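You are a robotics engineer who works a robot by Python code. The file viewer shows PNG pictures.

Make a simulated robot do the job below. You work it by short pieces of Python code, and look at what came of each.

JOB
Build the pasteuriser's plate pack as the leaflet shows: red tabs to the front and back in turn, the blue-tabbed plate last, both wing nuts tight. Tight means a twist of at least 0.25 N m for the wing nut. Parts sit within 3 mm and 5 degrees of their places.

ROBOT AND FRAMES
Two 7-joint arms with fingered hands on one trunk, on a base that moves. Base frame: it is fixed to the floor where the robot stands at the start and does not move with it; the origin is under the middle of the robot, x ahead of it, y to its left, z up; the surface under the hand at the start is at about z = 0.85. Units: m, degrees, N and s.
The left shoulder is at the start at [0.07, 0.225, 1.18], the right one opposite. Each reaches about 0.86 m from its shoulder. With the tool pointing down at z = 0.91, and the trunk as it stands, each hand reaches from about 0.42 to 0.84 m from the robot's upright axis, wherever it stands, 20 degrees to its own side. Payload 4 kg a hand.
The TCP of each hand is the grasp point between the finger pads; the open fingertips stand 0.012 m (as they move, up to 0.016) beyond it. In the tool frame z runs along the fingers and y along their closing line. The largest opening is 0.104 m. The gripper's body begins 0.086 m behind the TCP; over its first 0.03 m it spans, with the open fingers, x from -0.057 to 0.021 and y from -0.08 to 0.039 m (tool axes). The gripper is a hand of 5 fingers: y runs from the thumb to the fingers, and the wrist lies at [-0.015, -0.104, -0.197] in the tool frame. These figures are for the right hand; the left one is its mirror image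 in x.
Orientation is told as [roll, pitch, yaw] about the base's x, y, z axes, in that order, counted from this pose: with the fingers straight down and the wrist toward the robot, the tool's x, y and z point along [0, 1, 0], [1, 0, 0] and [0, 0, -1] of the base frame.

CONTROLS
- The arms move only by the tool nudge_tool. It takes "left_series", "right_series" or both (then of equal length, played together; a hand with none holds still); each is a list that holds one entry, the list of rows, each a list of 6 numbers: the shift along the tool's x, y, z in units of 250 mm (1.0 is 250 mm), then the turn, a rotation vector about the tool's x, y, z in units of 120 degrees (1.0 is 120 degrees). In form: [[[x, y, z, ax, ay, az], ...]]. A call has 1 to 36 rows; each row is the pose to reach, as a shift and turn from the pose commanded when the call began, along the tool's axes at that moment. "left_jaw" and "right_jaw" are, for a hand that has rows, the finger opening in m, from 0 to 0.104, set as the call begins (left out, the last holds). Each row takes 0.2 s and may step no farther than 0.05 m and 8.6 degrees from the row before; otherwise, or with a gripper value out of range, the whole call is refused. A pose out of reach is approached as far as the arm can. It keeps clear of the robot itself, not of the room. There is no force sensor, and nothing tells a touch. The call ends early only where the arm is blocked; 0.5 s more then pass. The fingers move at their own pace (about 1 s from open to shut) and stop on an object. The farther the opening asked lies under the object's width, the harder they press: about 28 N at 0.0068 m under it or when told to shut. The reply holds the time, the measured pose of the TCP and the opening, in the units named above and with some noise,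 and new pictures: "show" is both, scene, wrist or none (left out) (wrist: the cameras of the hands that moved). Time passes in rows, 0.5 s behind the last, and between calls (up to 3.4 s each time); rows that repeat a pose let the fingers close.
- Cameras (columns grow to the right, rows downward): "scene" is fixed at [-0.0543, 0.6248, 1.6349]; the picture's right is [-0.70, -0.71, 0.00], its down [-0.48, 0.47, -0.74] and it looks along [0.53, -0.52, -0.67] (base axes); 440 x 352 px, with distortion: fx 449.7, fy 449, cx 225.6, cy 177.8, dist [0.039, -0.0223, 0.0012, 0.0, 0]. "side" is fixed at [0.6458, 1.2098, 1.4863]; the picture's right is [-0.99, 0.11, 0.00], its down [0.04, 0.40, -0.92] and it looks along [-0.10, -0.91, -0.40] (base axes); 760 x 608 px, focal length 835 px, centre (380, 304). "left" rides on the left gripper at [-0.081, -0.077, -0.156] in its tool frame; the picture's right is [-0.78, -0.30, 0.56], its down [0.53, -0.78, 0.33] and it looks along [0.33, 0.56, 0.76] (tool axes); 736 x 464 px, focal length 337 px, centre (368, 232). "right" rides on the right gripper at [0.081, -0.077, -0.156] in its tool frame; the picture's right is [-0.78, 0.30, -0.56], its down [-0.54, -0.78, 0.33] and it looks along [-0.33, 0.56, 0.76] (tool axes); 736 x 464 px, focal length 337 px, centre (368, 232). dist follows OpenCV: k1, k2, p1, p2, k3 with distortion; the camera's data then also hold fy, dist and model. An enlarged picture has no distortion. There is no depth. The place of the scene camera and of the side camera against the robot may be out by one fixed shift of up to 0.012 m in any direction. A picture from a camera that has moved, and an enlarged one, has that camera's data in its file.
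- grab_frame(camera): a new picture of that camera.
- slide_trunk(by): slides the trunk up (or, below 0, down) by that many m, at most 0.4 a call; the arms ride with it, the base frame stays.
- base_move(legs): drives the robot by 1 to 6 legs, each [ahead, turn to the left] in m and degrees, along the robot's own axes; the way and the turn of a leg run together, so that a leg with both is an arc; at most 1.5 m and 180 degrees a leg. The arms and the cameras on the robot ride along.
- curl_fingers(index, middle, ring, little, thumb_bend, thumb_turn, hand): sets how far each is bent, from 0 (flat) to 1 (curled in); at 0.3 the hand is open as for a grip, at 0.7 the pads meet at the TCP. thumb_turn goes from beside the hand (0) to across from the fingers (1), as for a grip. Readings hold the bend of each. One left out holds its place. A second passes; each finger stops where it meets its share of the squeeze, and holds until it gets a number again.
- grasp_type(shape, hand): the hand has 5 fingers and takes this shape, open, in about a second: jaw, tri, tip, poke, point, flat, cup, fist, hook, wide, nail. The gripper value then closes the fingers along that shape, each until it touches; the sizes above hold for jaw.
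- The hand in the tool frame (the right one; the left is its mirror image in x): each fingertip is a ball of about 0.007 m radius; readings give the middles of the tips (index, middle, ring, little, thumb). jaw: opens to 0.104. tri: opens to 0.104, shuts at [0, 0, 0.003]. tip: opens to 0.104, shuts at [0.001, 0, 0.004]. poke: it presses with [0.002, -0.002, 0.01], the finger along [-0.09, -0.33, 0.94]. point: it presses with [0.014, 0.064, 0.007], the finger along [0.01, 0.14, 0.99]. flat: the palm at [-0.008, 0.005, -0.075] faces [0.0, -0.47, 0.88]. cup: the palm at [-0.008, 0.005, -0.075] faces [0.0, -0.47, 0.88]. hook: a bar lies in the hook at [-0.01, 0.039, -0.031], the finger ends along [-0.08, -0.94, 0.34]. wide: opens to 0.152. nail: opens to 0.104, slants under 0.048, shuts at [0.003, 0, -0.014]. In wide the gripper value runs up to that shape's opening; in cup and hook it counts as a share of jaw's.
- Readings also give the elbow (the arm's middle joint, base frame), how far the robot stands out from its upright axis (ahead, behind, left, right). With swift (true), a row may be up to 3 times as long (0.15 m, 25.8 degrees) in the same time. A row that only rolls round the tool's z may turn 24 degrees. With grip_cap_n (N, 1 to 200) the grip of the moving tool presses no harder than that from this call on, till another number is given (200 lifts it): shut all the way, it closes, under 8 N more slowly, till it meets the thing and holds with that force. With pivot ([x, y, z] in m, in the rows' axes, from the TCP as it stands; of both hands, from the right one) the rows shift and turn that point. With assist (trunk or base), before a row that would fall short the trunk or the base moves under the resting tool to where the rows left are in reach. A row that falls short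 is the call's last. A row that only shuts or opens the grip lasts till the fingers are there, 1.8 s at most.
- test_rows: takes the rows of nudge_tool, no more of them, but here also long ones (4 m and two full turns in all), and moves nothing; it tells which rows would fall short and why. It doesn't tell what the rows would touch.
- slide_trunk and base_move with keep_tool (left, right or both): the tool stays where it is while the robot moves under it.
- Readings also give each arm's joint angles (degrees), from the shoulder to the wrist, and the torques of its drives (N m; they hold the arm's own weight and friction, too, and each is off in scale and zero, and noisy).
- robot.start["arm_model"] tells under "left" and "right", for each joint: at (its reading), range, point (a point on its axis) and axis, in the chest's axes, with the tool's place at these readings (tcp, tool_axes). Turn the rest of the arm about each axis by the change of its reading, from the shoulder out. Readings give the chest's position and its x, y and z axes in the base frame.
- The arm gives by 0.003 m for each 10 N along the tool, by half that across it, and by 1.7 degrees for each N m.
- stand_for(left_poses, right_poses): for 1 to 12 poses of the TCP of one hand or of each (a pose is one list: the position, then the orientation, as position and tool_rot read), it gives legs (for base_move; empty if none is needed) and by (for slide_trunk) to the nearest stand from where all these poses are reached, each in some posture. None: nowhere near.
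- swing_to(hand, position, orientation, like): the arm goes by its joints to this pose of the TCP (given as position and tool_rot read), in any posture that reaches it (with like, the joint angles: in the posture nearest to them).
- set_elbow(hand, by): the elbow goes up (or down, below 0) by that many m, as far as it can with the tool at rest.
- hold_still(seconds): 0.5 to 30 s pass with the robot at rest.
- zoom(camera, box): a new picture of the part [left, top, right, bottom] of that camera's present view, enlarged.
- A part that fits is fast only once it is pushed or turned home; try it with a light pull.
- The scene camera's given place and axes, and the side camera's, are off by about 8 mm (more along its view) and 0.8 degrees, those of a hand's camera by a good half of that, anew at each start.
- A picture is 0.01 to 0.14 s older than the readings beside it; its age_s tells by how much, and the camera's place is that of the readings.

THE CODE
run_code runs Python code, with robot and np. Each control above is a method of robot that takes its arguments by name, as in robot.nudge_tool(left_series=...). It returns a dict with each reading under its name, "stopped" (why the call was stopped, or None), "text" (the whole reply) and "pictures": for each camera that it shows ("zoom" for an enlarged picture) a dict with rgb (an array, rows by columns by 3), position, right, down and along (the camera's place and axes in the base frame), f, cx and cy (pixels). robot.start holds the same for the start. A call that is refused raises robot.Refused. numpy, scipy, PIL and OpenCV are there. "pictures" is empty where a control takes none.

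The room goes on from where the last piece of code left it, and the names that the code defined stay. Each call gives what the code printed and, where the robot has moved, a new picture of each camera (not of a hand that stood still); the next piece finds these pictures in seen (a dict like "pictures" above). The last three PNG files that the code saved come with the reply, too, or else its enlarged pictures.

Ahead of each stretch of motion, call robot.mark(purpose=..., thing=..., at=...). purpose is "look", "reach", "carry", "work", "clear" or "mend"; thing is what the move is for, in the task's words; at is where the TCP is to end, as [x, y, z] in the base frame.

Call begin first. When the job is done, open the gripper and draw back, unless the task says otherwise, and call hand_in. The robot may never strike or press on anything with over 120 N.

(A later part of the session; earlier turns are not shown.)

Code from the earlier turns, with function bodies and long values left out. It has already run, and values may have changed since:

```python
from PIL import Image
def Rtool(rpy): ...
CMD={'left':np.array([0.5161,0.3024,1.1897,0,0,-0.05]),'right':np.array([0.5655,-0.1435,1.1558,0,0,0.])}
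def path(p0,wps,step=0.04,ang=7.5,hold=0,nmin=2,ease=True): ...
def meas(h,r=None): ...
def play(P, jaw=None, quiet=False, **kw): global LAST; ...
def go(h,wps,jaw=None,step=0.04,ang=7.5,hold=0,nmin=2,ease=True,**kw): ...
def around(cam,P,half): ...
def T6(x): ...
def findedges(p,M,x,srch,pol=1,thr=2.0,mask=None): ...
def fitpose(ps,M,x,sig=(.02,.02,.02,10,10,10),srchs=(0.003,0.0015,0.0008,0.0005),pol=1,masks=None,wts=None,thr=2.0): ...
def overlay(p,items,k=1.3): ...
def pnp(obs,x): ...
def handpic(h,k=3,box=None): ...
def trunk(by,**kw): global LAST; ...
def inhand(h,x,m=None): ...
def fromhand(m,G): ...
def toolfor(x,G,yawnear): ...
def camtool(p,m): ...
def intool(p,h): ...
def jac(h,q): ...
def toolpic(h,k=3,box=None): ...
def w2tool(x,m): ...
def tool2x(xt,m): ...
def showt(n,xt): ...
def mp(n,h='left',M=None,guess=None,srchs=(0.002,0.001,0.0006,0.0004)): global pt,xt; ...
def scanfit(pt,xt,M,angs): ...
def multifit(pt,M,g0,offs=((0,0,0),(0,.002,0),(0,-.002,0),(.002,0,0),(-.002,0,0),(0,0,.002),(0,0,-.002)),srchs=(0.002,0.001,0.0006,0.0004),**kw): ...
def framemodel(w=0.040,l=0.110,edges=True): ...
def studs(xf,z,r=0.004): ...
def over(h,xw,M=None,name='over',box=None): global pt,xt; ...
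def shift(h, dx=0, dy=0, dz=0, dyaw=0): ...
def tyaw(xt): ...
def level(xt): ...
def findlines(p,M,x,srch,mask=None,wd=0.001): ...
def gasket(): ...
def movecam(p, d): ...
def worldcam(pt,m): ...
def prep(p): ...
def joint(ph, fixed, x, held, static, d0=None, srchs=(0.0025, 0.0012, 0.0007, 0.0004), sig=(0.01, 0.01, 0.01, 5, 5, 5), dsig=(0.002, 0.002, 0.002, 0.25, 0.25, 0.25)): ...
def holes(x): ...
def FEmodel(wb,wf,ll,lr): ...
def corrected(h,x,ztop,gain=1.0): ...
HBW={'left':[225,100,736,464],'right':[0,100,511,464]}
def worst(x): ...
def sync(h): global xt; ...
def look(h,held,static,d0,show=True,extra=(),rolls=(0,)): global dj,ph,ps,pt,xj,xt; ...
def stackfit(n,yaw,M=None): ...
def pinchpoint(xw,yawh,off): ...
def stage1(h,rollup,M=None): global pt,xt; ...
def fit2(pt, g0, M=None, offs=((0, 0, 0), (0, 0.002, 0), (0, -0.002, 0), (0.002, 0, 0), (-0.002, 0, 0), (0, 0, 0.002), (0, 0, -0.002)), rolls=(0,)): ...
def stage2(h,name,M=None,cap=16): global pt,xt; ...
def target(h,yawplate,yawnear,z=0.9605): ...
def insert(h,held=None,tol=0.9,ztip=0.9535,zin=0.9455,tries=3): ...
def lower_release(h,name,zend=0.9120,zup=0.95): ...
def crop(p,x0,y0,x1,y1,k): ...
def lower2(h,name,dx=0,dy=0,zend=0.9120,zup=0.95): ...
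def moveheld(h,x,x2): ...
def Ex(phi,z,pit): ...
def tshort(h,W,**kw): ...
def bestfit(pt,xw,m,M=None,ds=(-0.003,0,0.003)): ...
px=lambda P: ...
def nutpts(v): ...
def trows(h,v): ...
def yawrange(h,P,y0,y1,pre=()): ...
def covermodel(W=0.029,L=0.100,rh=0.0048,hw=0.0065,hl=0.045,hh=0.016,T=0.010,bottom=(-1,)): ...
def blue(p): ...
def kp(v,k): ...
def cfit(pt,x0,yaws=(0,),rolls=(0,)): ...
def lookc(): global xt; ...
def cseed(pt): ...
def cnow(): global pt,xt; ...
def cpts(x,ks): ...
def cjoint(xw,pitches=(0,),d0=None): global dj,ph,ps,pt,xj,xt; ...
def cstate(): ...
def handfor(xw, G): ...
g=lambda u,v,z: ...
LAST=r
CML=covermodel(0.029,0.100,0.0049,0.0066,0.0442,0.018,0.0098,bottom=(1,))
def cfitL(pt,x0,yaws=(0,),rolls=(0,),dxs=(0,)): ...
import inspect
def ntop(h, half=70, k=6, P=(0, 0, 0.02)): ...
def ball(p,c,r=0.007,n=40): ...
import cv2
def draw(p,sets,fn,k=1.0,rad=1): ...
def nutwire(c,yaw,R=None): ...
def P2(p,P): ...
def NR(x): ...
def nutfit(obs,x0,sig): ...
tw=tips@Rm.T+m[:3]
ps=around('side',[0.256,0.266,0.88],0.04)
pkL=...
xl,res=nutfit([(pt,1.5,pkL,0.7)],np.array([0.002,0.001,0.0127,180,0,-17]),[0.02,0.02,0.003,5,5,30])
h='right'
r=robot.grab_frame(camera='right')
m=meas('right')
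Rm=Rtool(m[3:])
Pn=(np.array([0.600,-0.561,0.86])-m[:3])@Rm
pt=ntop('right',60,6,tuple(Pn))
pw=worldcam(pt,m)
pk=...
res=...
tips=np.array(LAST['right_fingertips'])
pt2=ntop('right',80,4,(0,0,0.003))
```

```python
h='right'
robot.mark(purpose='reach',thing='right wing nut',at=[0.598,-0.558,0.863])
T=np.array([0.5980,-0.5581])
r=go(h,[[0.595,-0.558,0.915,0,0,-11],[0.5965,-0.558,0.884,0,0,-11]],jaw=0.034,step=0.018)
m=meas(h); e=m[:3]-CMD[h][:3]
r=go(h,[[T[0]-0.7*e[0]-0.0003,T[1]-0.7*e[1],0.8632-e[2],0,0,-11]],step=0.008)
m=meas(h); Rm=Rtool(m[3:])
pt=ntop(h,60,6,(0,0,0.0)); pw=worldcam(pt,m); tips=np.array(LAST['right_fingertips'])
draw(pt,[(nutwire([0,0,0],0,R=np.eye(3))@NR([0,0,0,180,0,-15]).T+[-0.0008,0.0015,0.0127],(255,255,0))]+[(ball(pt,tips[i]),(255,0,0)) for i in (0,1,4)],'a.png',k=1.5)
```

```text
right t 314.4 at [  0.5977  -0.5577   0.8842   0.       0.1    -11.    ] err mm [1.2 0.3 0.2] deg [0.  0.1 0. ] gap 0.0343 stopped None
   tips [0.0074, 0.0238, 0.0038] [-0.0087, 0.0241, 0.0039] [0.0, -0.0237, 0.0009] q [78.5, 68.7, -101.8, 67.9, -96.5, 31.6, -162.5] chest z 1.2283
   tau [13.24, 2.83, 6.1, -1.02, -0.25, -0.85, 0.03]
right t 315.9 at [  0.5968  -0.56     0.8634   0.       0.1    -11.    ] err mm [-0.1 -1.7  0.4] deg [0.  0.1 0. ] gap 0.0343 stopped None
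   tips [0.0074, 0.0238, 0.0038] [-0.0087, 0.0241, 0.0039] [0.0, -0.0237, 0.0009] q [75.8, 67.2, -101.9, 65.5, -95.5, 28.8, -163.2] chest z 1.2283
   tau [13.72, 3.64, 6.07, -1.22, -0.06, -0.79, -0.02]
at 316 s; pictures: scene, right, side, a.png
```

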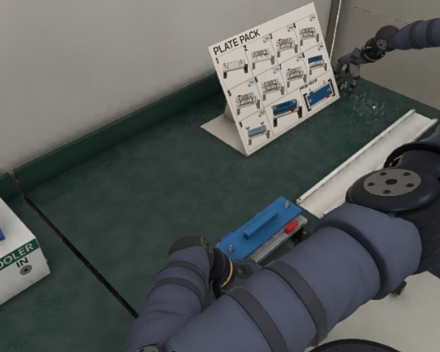

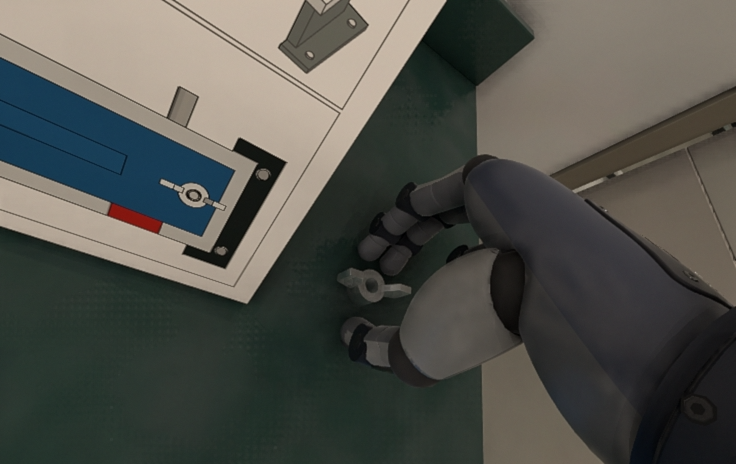

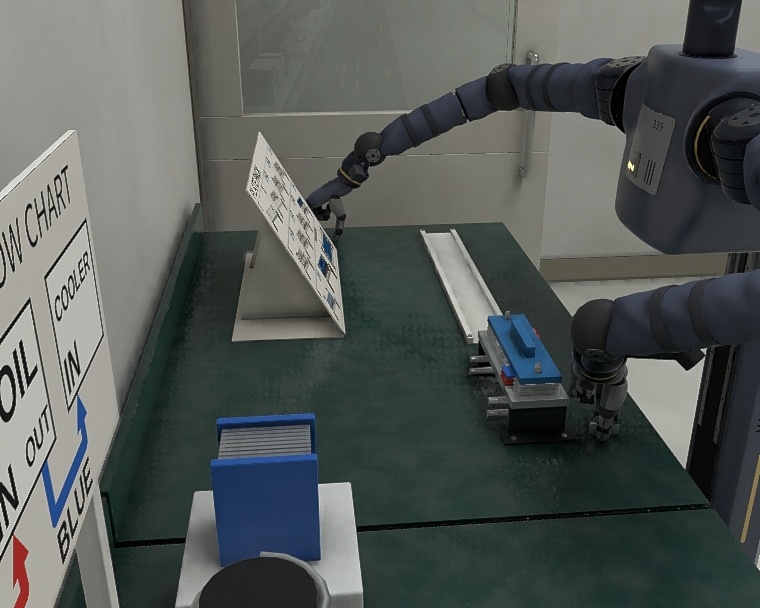

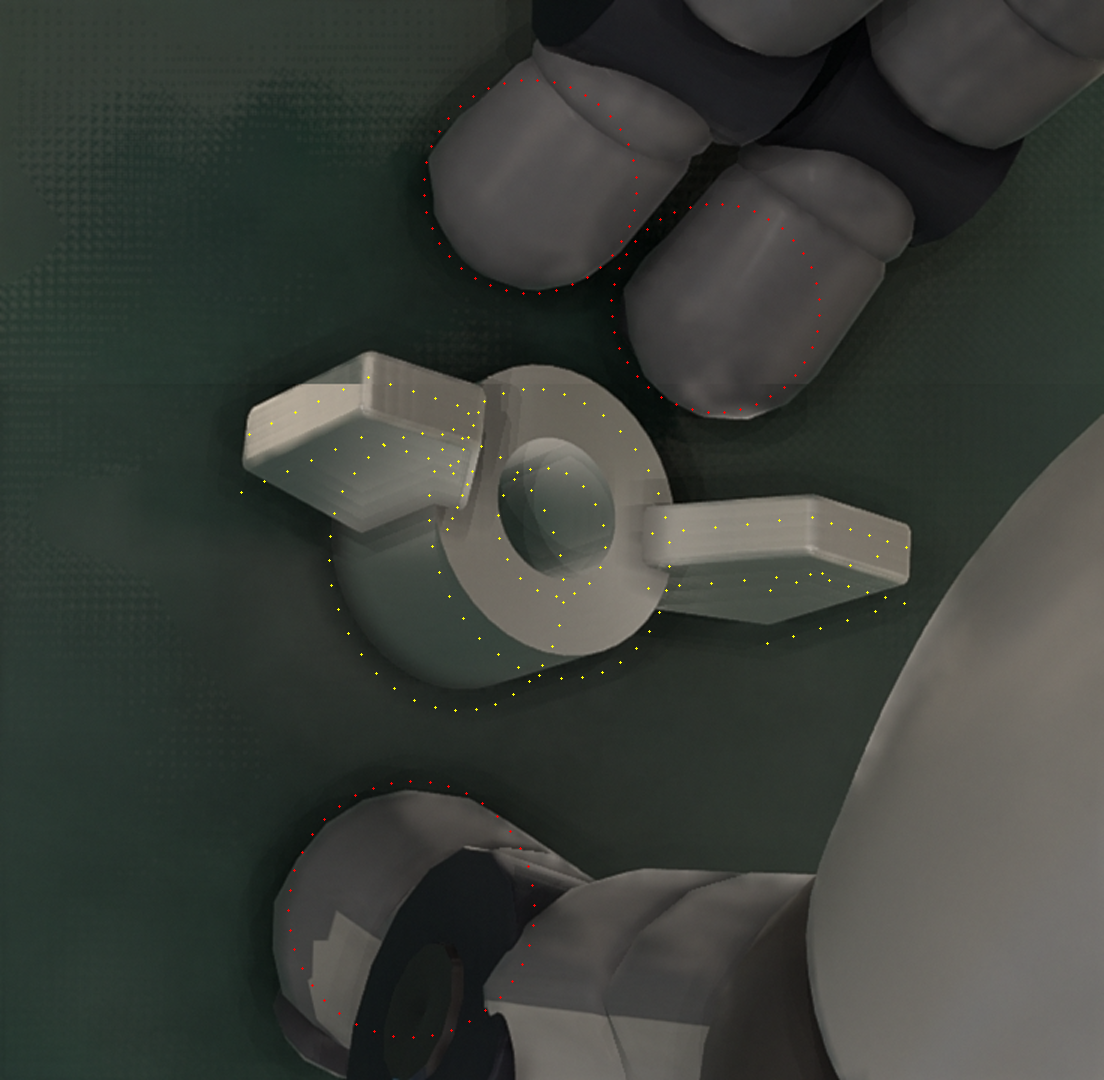

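```python
pk={'o+-':(370,350),'o++':(362,410),'i+-':(486,386),'i++':(472,445),'b++':(243,465),'o--':(910,524),'o-+':(908,582),'i--':(812,494),'i-+':(808,550),'b-+':(767,624),'c':(556,508)}
xr,res=nutfit([(pt,1.5,pk,0.7)],np.array([0,0.001,0.0127,180,0,-15]),[0.02,0.02,0.005,1,1,30]); print(np.round(xr,4),np.round(res,1))
if 0.0105<xr[2]<0.0145:
    r=go(h,[CMD[h]],jaw=0.0,nmin=2,hold=2,grip_cap_n=12)
    pt=ntop(h,60,6,(0,0,0.0)); 
    draw(pt,[(nutwire([0,0,0],0,R=np.eye(3))@NR(xr).T+xr[:3],(255,255,0))],'a.png',k=1.5)
```

```text
[ -0.0002   0.0027   0.0122 180.0295  -0.0125 -14.6862] [ 0.2 -0.2  0.5 -0.2 -2.4 -0.1  1.2 -0.   0.1  0.2 -1.   0.6 -1.  -0.4  1.   0.3  1.5  0.6  0.8 -0.6 -1.  -0.1]
right t 318.1 at [  0.5968  -0.56     0.8634   0.       0.1    -11.    ] err mm [-0.1 -1.7  0.4] deg [0.  0.1 0. ] gap 0.0087 stopped None
   tips [0.0085, 0.0097, 0.004] [-0.0088, 0.0079, 0.0043] [0.0, -0.0165, 0.0031] q [75.8, 67.1, -101.9, 65.4, -95.4, 28.8, -163.3] chest z 1.2283
   tau [14.96, 4.07, 6.15, -0.3, -0.15, -0.78, 0.01]
at 318 s; pictures: scene, right, side, a.png
```

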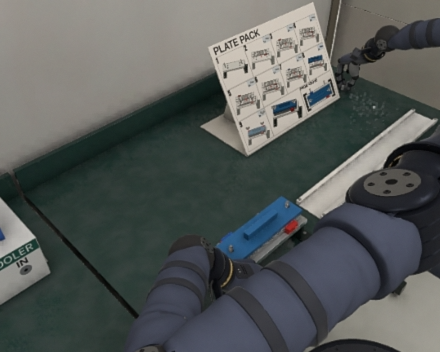

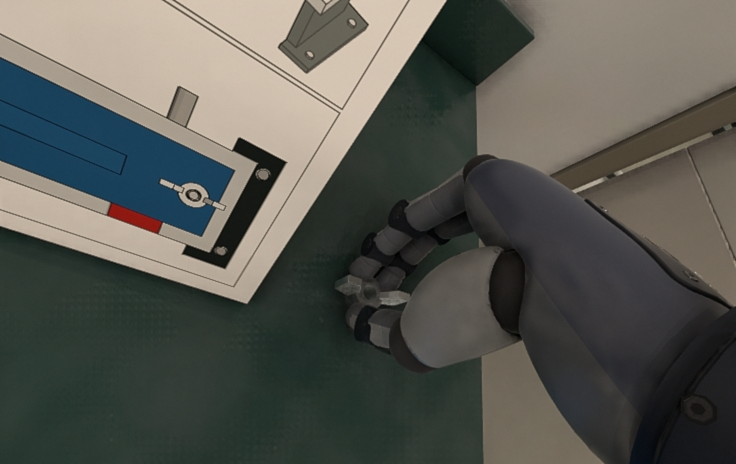

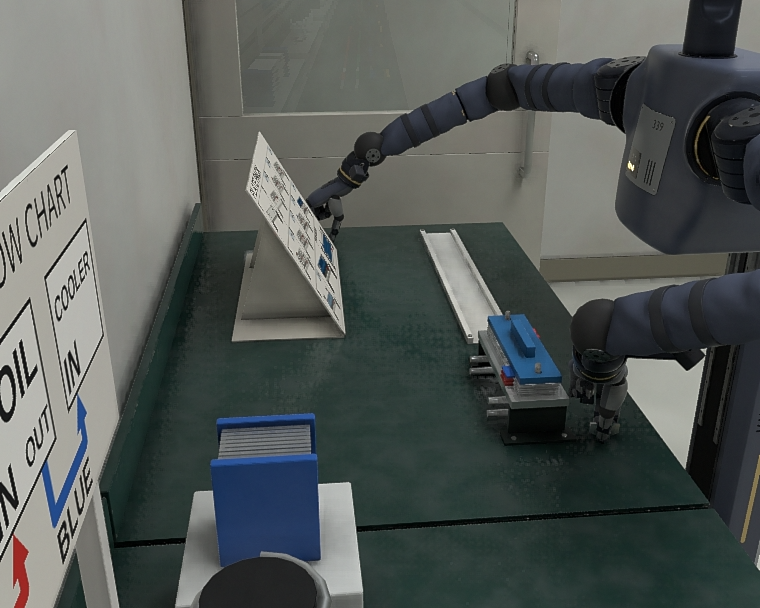

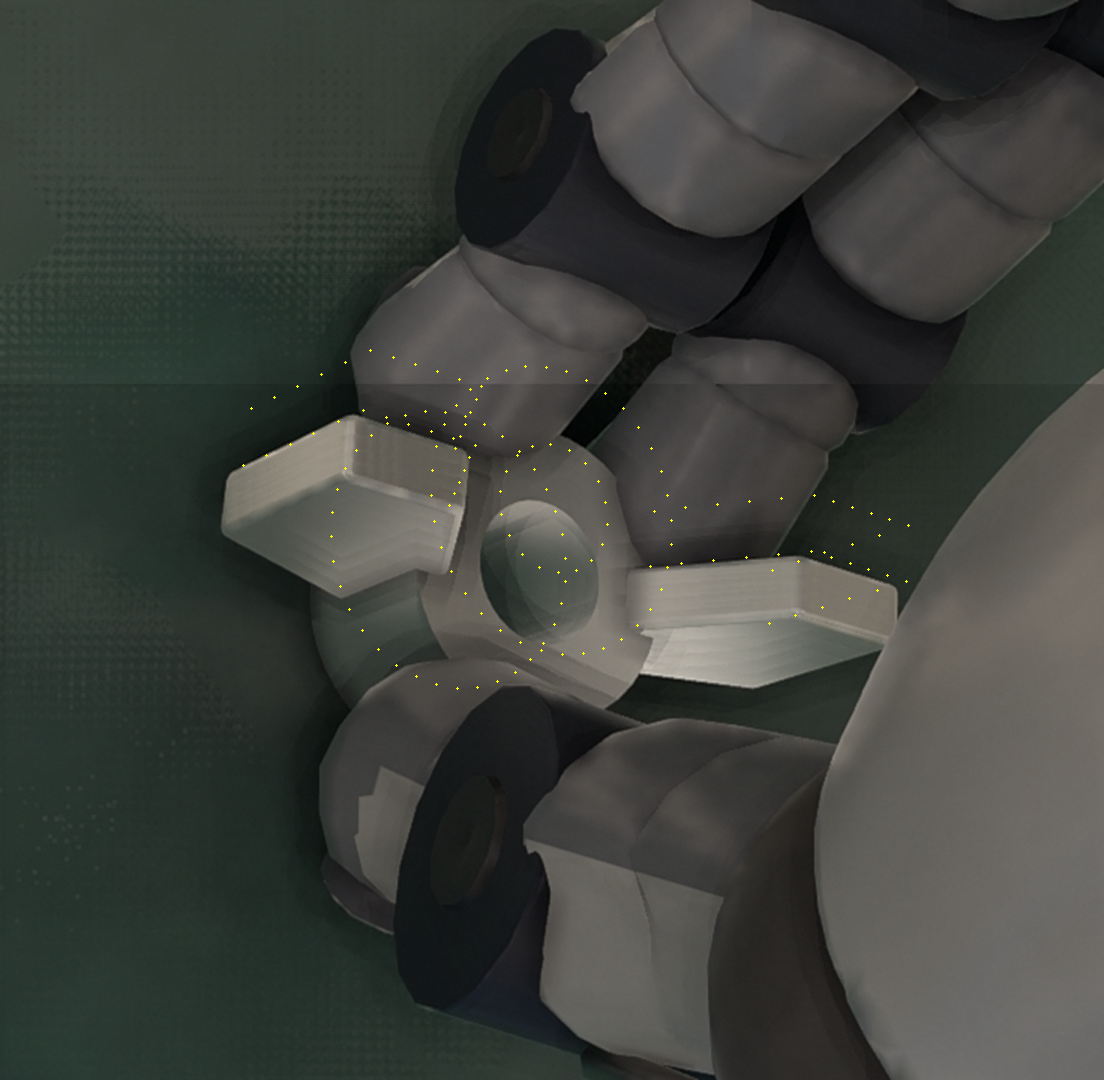

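```python
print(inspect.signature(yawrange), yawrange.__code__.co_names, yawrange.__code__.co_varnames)
SL=np.array([0.3362,0.2329]); SR=np.array([0.3362,0.0623])
for dz in (0.06,0.12,0.16):
    z=0.958-dz
    for y0 in (90,30,-30):
        W=[[0.2487,0.2648,0.864,0,0,-114],[*SL,z+0.02,0,0,-60],[*SL,z,0,0,y0]]
        a=tshort('left',W,ang=20)
        b=tshort('left',W+[[*SL,z,0,0,yy] for yy in np.arange(y0-30,-301,-30)],ang=30)
        print('L',dz,y0,'|',a[:120],'|',b[:160])
```

```text
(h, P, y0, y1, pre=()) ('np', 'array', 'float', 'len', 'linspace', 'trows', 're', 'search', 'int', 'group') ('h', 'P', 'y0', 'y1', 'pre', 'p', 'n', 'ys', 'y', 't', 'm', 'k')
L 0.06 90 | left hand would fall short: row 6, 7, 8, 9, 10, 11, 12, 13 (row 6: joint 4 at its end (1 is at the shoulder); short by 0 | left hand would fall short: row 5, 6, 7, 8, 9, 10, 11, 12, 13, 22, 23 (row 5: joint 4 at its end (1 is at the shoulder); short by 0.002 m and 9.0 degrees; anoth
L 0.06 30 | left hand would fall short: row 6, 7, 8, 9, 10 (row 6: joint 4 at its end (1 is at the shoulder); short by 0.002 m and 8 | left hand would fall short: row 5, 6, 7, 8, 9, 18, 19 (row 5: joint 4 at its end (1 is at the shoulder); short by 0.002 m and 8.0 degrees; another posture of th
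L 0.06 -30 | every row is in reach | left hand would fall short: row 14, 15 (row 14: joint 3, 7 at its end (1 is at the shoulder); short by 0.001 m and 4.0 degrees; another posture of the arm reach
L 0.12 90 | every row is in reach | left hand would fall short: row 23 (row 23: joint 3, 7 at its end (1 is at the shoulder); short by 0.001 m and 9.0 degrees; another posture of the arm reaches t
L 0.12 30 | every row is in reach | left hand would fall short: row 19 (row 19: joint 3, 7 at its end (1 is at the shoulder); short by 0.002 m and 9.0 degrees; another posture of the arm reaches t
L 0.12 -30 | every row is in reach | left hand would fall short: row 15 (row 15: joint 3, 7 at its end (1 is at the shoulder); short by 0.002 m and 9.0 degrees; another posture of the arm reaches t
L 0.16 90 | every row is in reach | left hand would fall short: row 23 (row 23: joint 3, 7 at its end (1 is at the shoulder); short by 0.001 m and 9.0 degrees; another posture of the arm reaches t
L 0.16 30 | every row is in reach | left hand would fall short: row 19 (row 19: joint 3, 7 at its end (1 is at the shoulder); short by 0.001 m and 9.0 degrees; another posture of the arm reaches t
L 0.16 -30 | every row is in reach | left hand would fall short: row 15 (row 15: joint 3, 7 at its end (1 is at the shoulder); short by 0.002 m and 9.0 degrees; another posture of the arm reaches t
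at 318 s; pictures: scene, side
```

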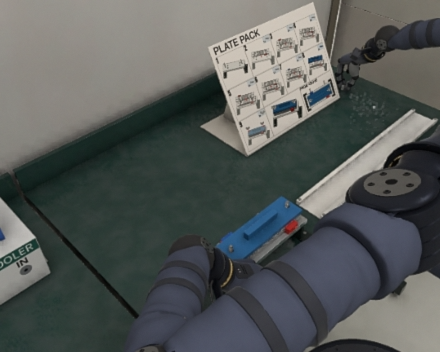

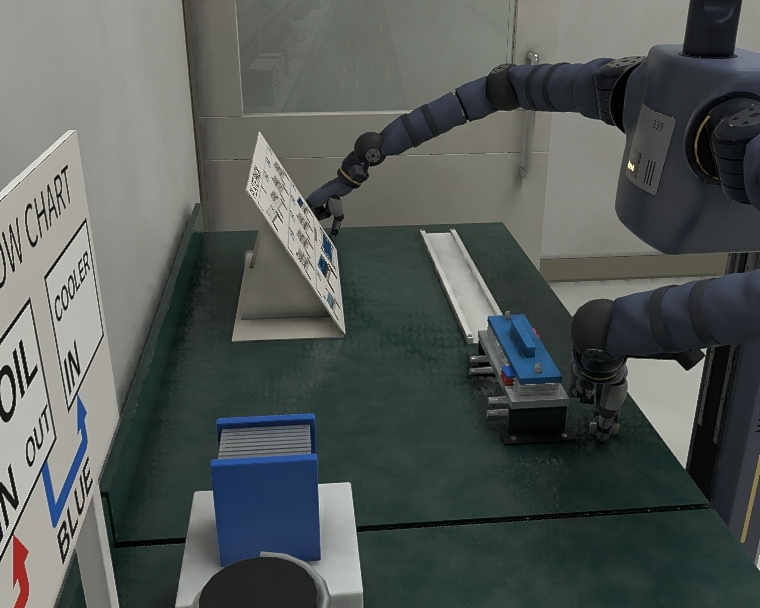

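```python
for dz in (0.13,):
    z=0.958-dz
    for y0 in (90,120,150,180,210):
        W=[[0.50,-0.45,0.863,0,0,0],[0.38,-0.2,0.863,0,0,60],[*SR,z+0.02,0,0,min(y0,90)],[*SR,z,0,0,y0]]
        a=tshort('right',W,ang=20,step=0.1)
        print('R',dz,y0,'|',a[:260])
    W=[[0.50,-0.45,0.863,0,0,0],[0.38,-0.2,0.863,0,0,60],[*SR,z+0.02,0,0,90]]
    for y1 in (0,-60,-90,-120,-150,-180):
        b=tshort('right',W+[[*SR,z,0,0,yy] for yy in np.linspace(90,y1,5)[1:]],ang=25,step=0.1)
        print('R to',y1,b[:260])
```

```text
R 0.13 90 | every row is in reach
R 0.13 120 | every row is in reach
R 0.13 150 | right hand would fall short: row 11, 12, 13 (row 11: joint 3, 5 at its end (1 is at the shoulder); short by 0.004 m and 7.0 degrees; another posture of the arm reaches the last pose; with assist the robot looks for a place from which the rows are in reach)
R 0.13 180 | right hand would fall short: row 11, 12, 13, 14 (row 11: joint 3, 5 at its end (1 is at the shoulder); short by 0.005 m and 16.0 degrees; another posture of the arm reaches the last pose; with assist the robot looks for a place from which the rows are in reach
R 0.13 210 | right hand would fall short: row 11, 12, 13, 14, 15, 16 (row 11: joint 3, 5 at its end (1 is at the shoulder); short by 0.003 m and 9.0 degrees; another posture of the arm reaches the last pose; with assist the robot looks for a place from which the rows are i
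R to 0 every row is in reach
R to -60 every row is in reach
R to -90 every row is in reach
R to -120 every row is in reach
R to -150 every row is in reach
R to -180 every row is in reach
at 318 s; pictures: scene, side
```

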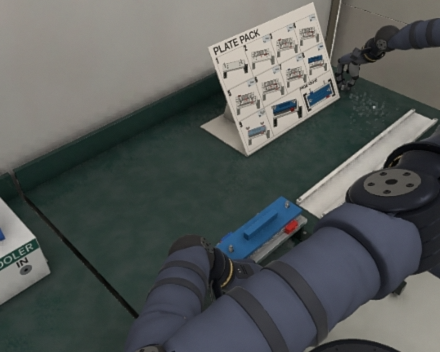

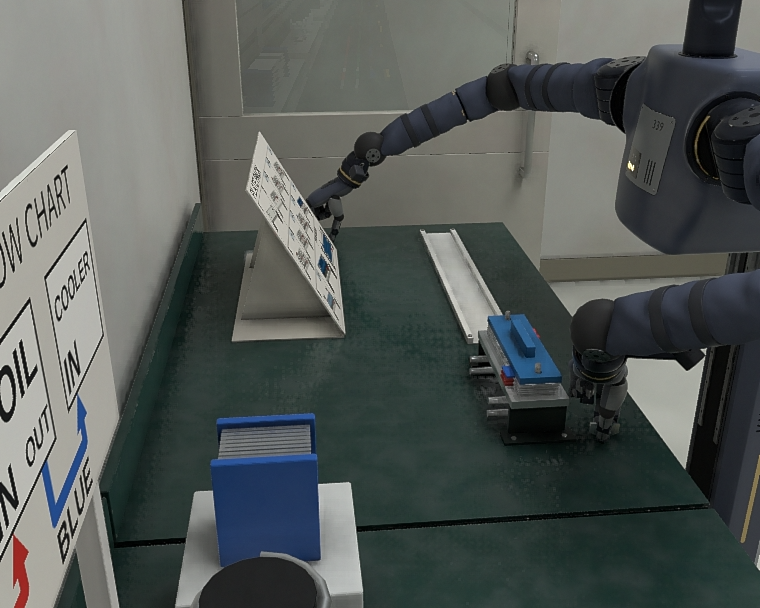

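```python
robot.mark(purpose='carry',thing='left wing nut',at=[0.336,0.229,0.962])
r=trunk(0.125)
print(CMD)
gl,gr=LAST['left_finger_gap'],LAST['right_finger_gap']; print(gl,gr)
ptl=ntop('left',60,6,(0,0,0.0)); ptr=ntop('right',60,6,(0,0,0.0))
Image.fromarray(np.hstack([ptl['rgb'][:720],ptr['rgb'][:720]])).save('a.png')
WL=[[0.29,0.255,0.989,0,0,-70],[0.336,0.229,0.985,0,0,5]]
WR=[[0.50,-0.46,0.99,0,0,0],[0.38,-0.22,0.99,0,0,45]]
print(tshort('left',WL),tshort('right',WR))
```

```text
left t 320.1 at [   0.2482    0.2646    0.9871    0.       -0.1    -114.    ] err mm [-0.5 -0.2 -1.9] deg [ 0.  -0.1  0. ] gap 0.011 stopped None
   tips [-0.008, 0.0126, 0.0041] [0.0091, 0.0129, 0.0029] [-0.0002, -0.0113, 0.0025] q [74.1, 84.7, -110.8, 128.0, 106.7, -53.3, -87.3] chest z 1.3535
   tau [5.56, 1.85, 4.14, 2.53, 0.44, -0.13, 0.06]
right t 320.1 at [  0.5975  -0.5575   0.9871   0.       0.2    -11.    ] err mm [ 0.6  0.8 -0.9] deg [0.  0.2 0. ] gap 0.0081 stopped None
   tips [0.0095, 0.0091, 0.0041] [-0.0091, 0.0088, 0.004] [0.0, -0.0165, 0.0031] q [76.7, 67.1, -103.2, 65.4, -94.9, 28.5, -163.3] chest z 1.3535
   tau [14.34, 4.38, 6.19, -0.5, -0.3, -0.71, 0.05]
{'left': array([   0.2487,    0.2648,    0.989 ,    0.    ,    0.    , -114.    ]), 'right': array([  0.5969,  -0.5583,   0.988 ,   0.    ,   0.    , -11.    ])}
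0.011 0.0081
every row is in reach every row is in reach
at 320 s; pictures: scene, right, left, side, a.png
```

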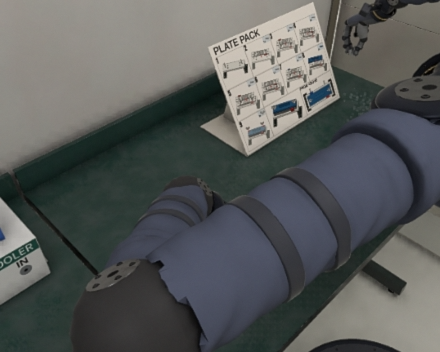

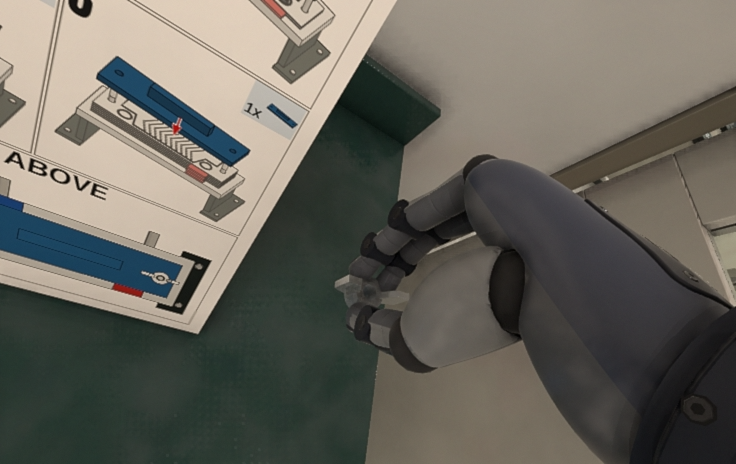

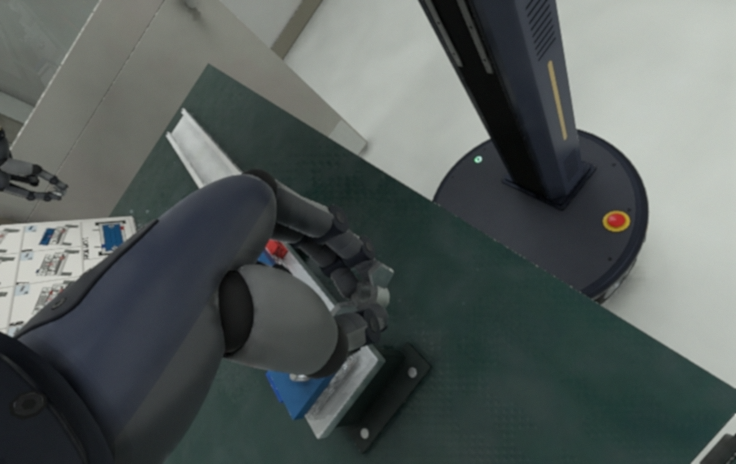

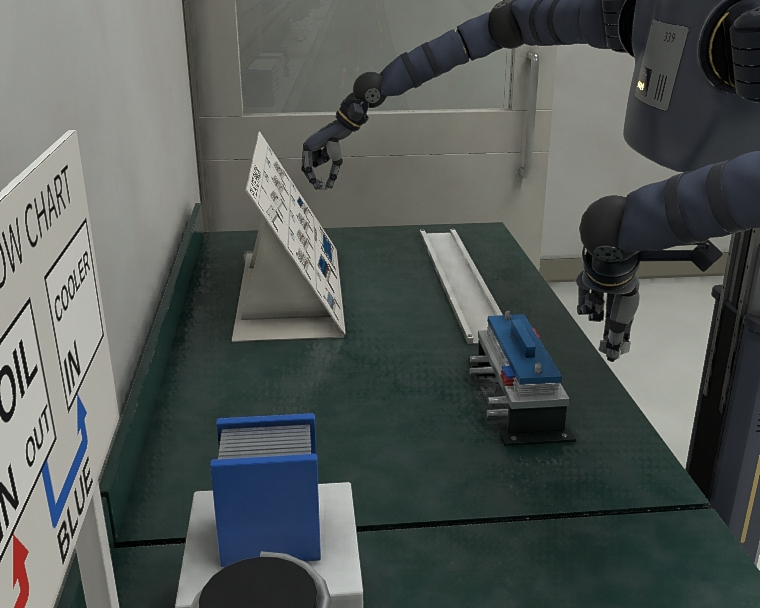

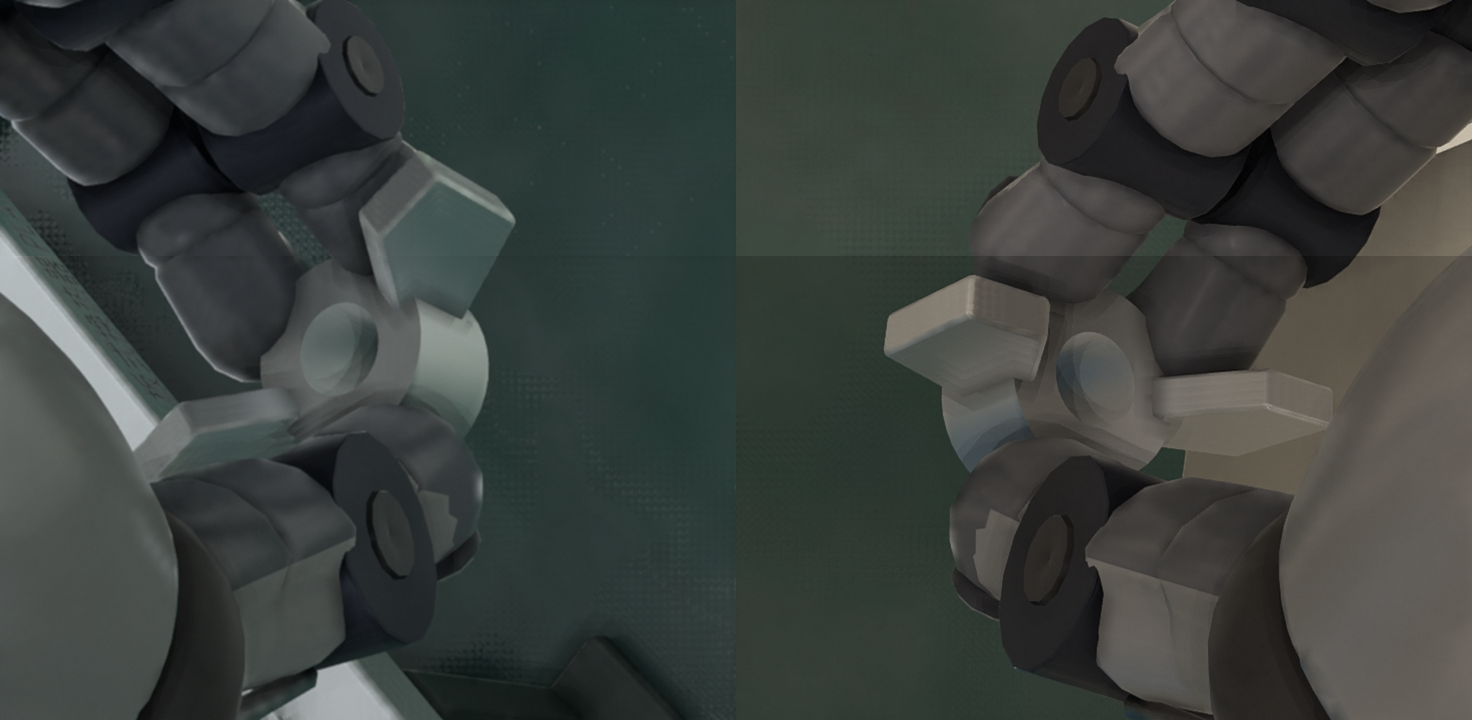

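```python
WL=[[0.29,0.252,0.989,0,0,-65],[0.3345,0.227,0.981,0,0,5]]
WR=[[0.50,-0.46,0.99,0,0,0],[0.38,-0.22,0.99,0,0,45]]
PL=path(CMD['left'],WL,step=0.03,ang=7.5); PR=path(CMD['right'],WR,step=0.03,ang=7.5)
print(len(PL),len(PR))
n=max(len(PL),len(PR))
PL=path(CMD['left'],WL,step=0.03,ang=7.5,nmin=n); PR=path(CMD['right'],WR,step=0.03,ang=7.5,nmin=n)
n=max(len(PL),len(PR)); PL=list(PL)+[PL[-1]]*(n-len(PL)); PR=list(PR)+[PR[-1]]*(n-len(PR))
r=play({'left':PL,'right':PR})
h='left'
pt=toolpic(h,3,HBW[h]); Image.fromarray(pt['rgb']).save('a.png')
ps=around('side',[0.336,0.233,0.962],0.025); Image.fromarray(ps['rgb']).save('b.png')
```

```text
18 16
left t 324.1 at [ 0.3341  0.2272  0.9792 -0.1    -0.3     5.2   ] err mm [-0.4  0.2 -1.8] deg [-0.1 -0.3  0.2] gap 0.0109 stopped None
   tips [-0.0088, 0.0124, 0.0023] [0.0086, 0.0105, 0.0028] [0.0002, -0.0126, 0.0035] q [56.3, 68.4, -106.2, 143.5, 4.5, -77.0, 98.8] chest z 1.3561
   tau [6.93, 2.64, 3.27, 3.89, -0.91, -0.22, -0.02]
right t 324.1 at [ 0.381  -0.2204  0.99   -0.1     0.     45.3   ] err mm [ 1.  -0.4  0. ] deg [-0.1  0.   0.3] gap 0.0082 stopped None
   tips [0.0095, 0.0091, 0.0041] [-0.0093, 0.008, 0.0034] [0.0, -0.0165, 0.0031] q [71.7, 75.8, -107.6, 129.6, -135.1, 31.9, -152.9] chest z 1.3561
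   tau [9.3, 3.45, 5.16, 2.6, -0.2, -0.87, 0.0]
at 324 s; pictures: scene, right, left, side, a.png, b.png
```

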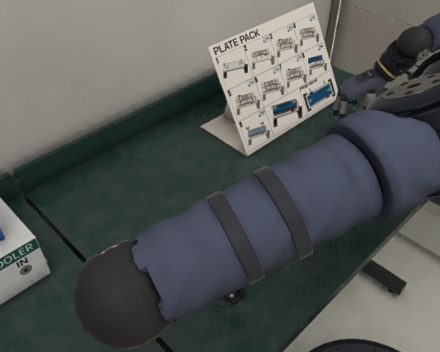

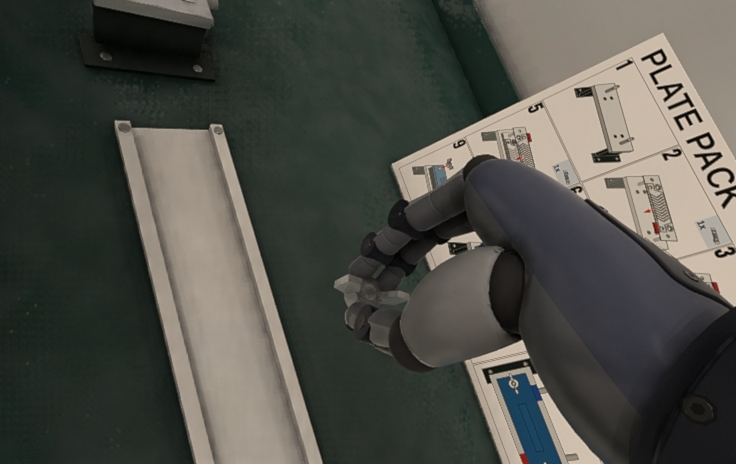

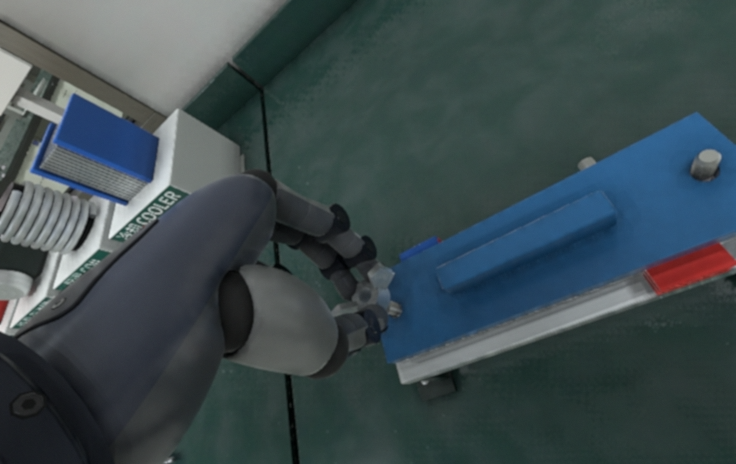

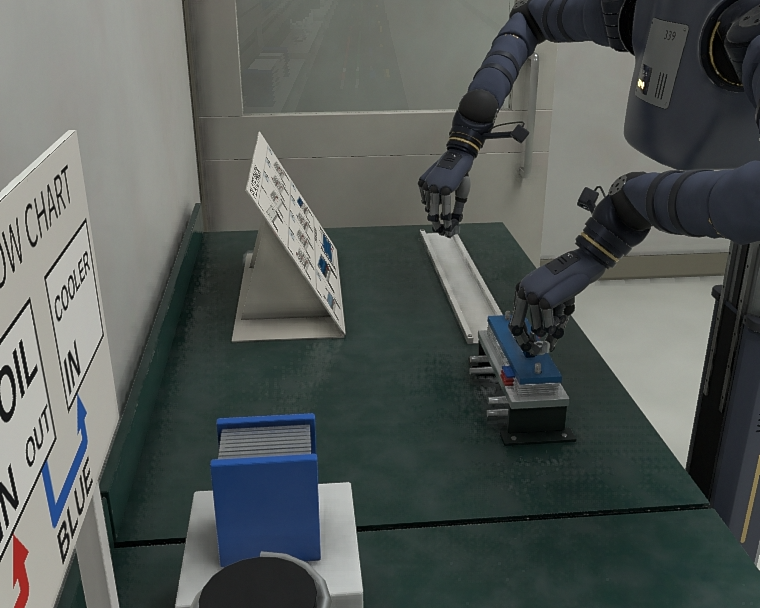

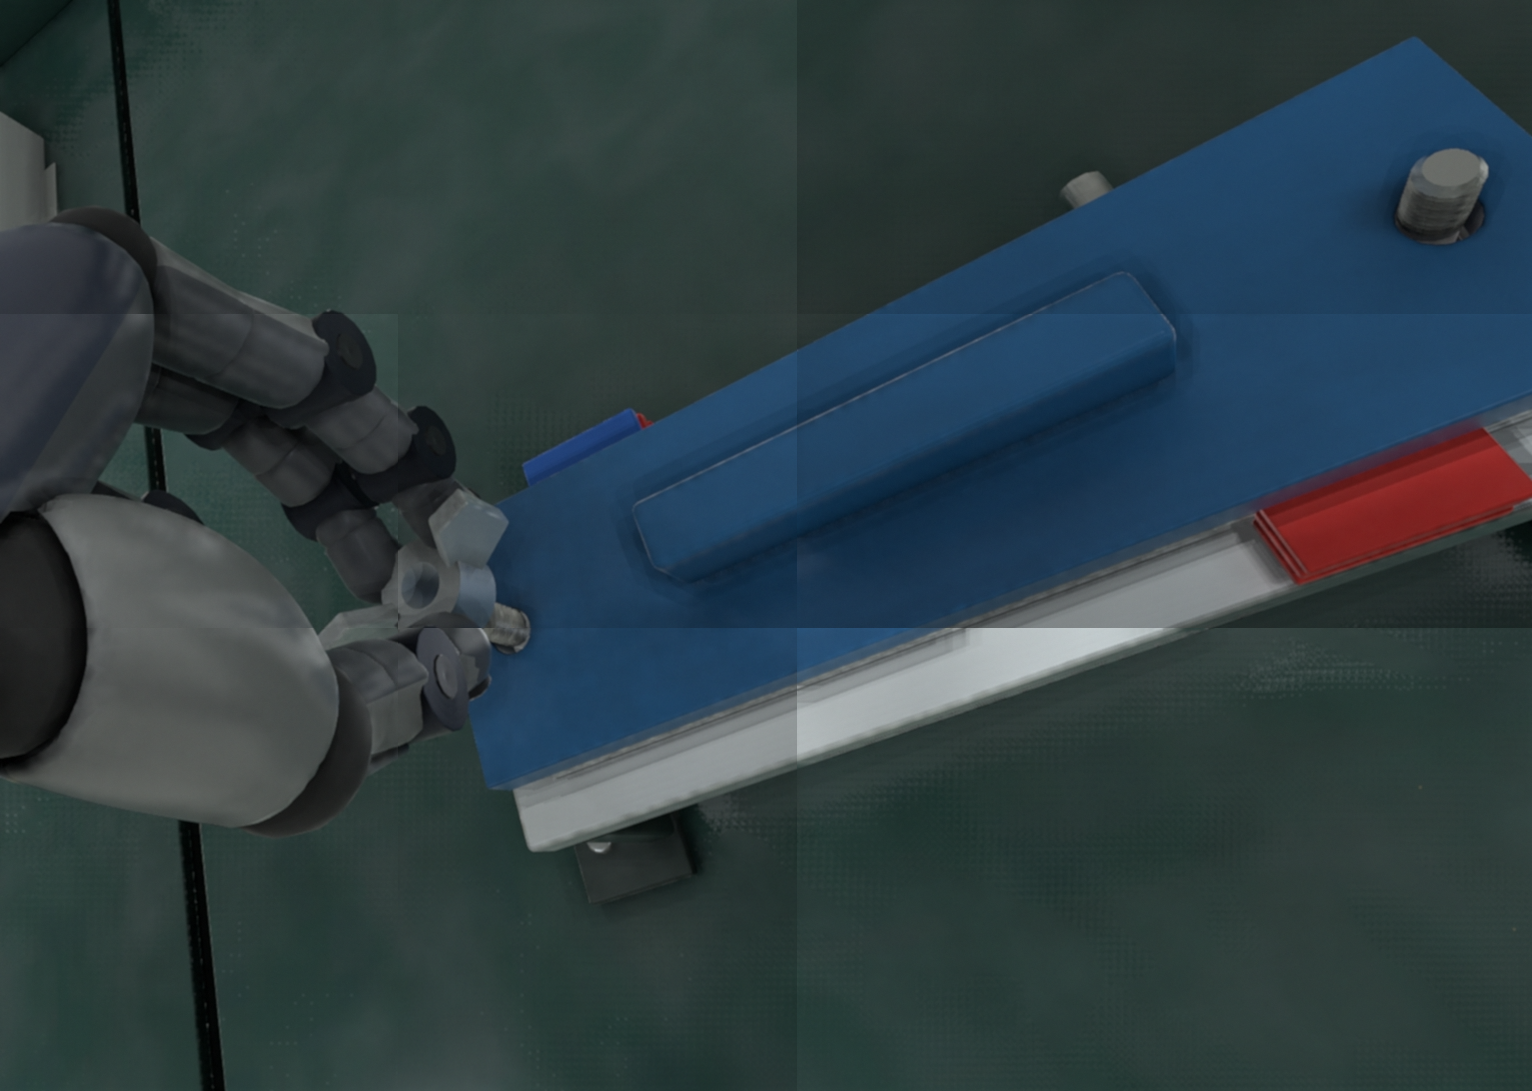

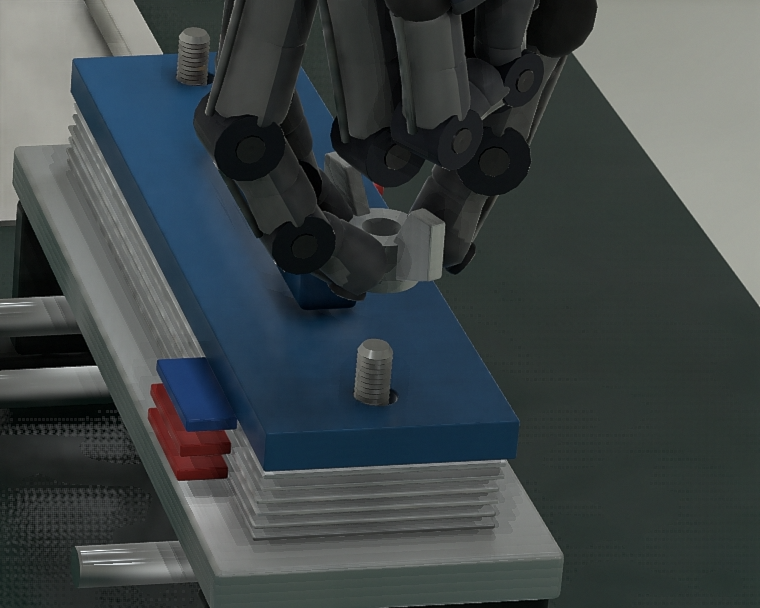

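```python
def ncrop(h,P,half=45,k=6):
    return ntop(h,half,k,P)
m=meas('left'); 
pn=ntop('left',60,6,(0.0,0.0,0.012))
def grid(p,fn,k=1.5,gain=1.0,step=100):
    im=np.clip(p['rgb'].astype(float)*gain,0,255).astype(np.uint8)
    im=cv2.resize(im,None,fx=k,fy=k,interpolation=cv2.INTER_CUBIC)
    Image.fromarray(im).save(fn)
grid(pn,'a.png',1.5,1.6)
ps=around('side',[0.336,0.233,0.962],0.012); print(ps['f'],ps['rgb'].shape)
ps2={**ps,'rgb':ps['rgb'][104:504,180:580].copy(),'cx':ps['cx']-180,'cy':ps['cy']-104}
grid(ps2,'b.png',2.5,1.6)
print(list(pt.keys()), list(blue(pt).keys()))
print([np.round(c[:3],4) for c in CML], len(CML[0]))
```

```text
5010.1 (608, 760, 3)
['position', 'right', 'down', 'along', 'rgb', 'f', 'cx', 'cy', 'cam'] ['position', 'right', 'down', 'along', 'rgb', 'f', 'cx', 'cy', 'cam', 'g']
[array([[ 0.029 , -0.092 ,  0.    ],
       [ 0.029 , -0.0867,  0.    ],
       [ 0.029 , -0.0815,  0.    ]]), array([[0., 1., 0.],
       [0., 1., 0.],
       [0., 1., 0.]]), array([[1., 0., 0.],
       [1., 0., 0.],
       [1., 0., 0.]])] 208
at 324 s; pictures: a.png, b.png
```

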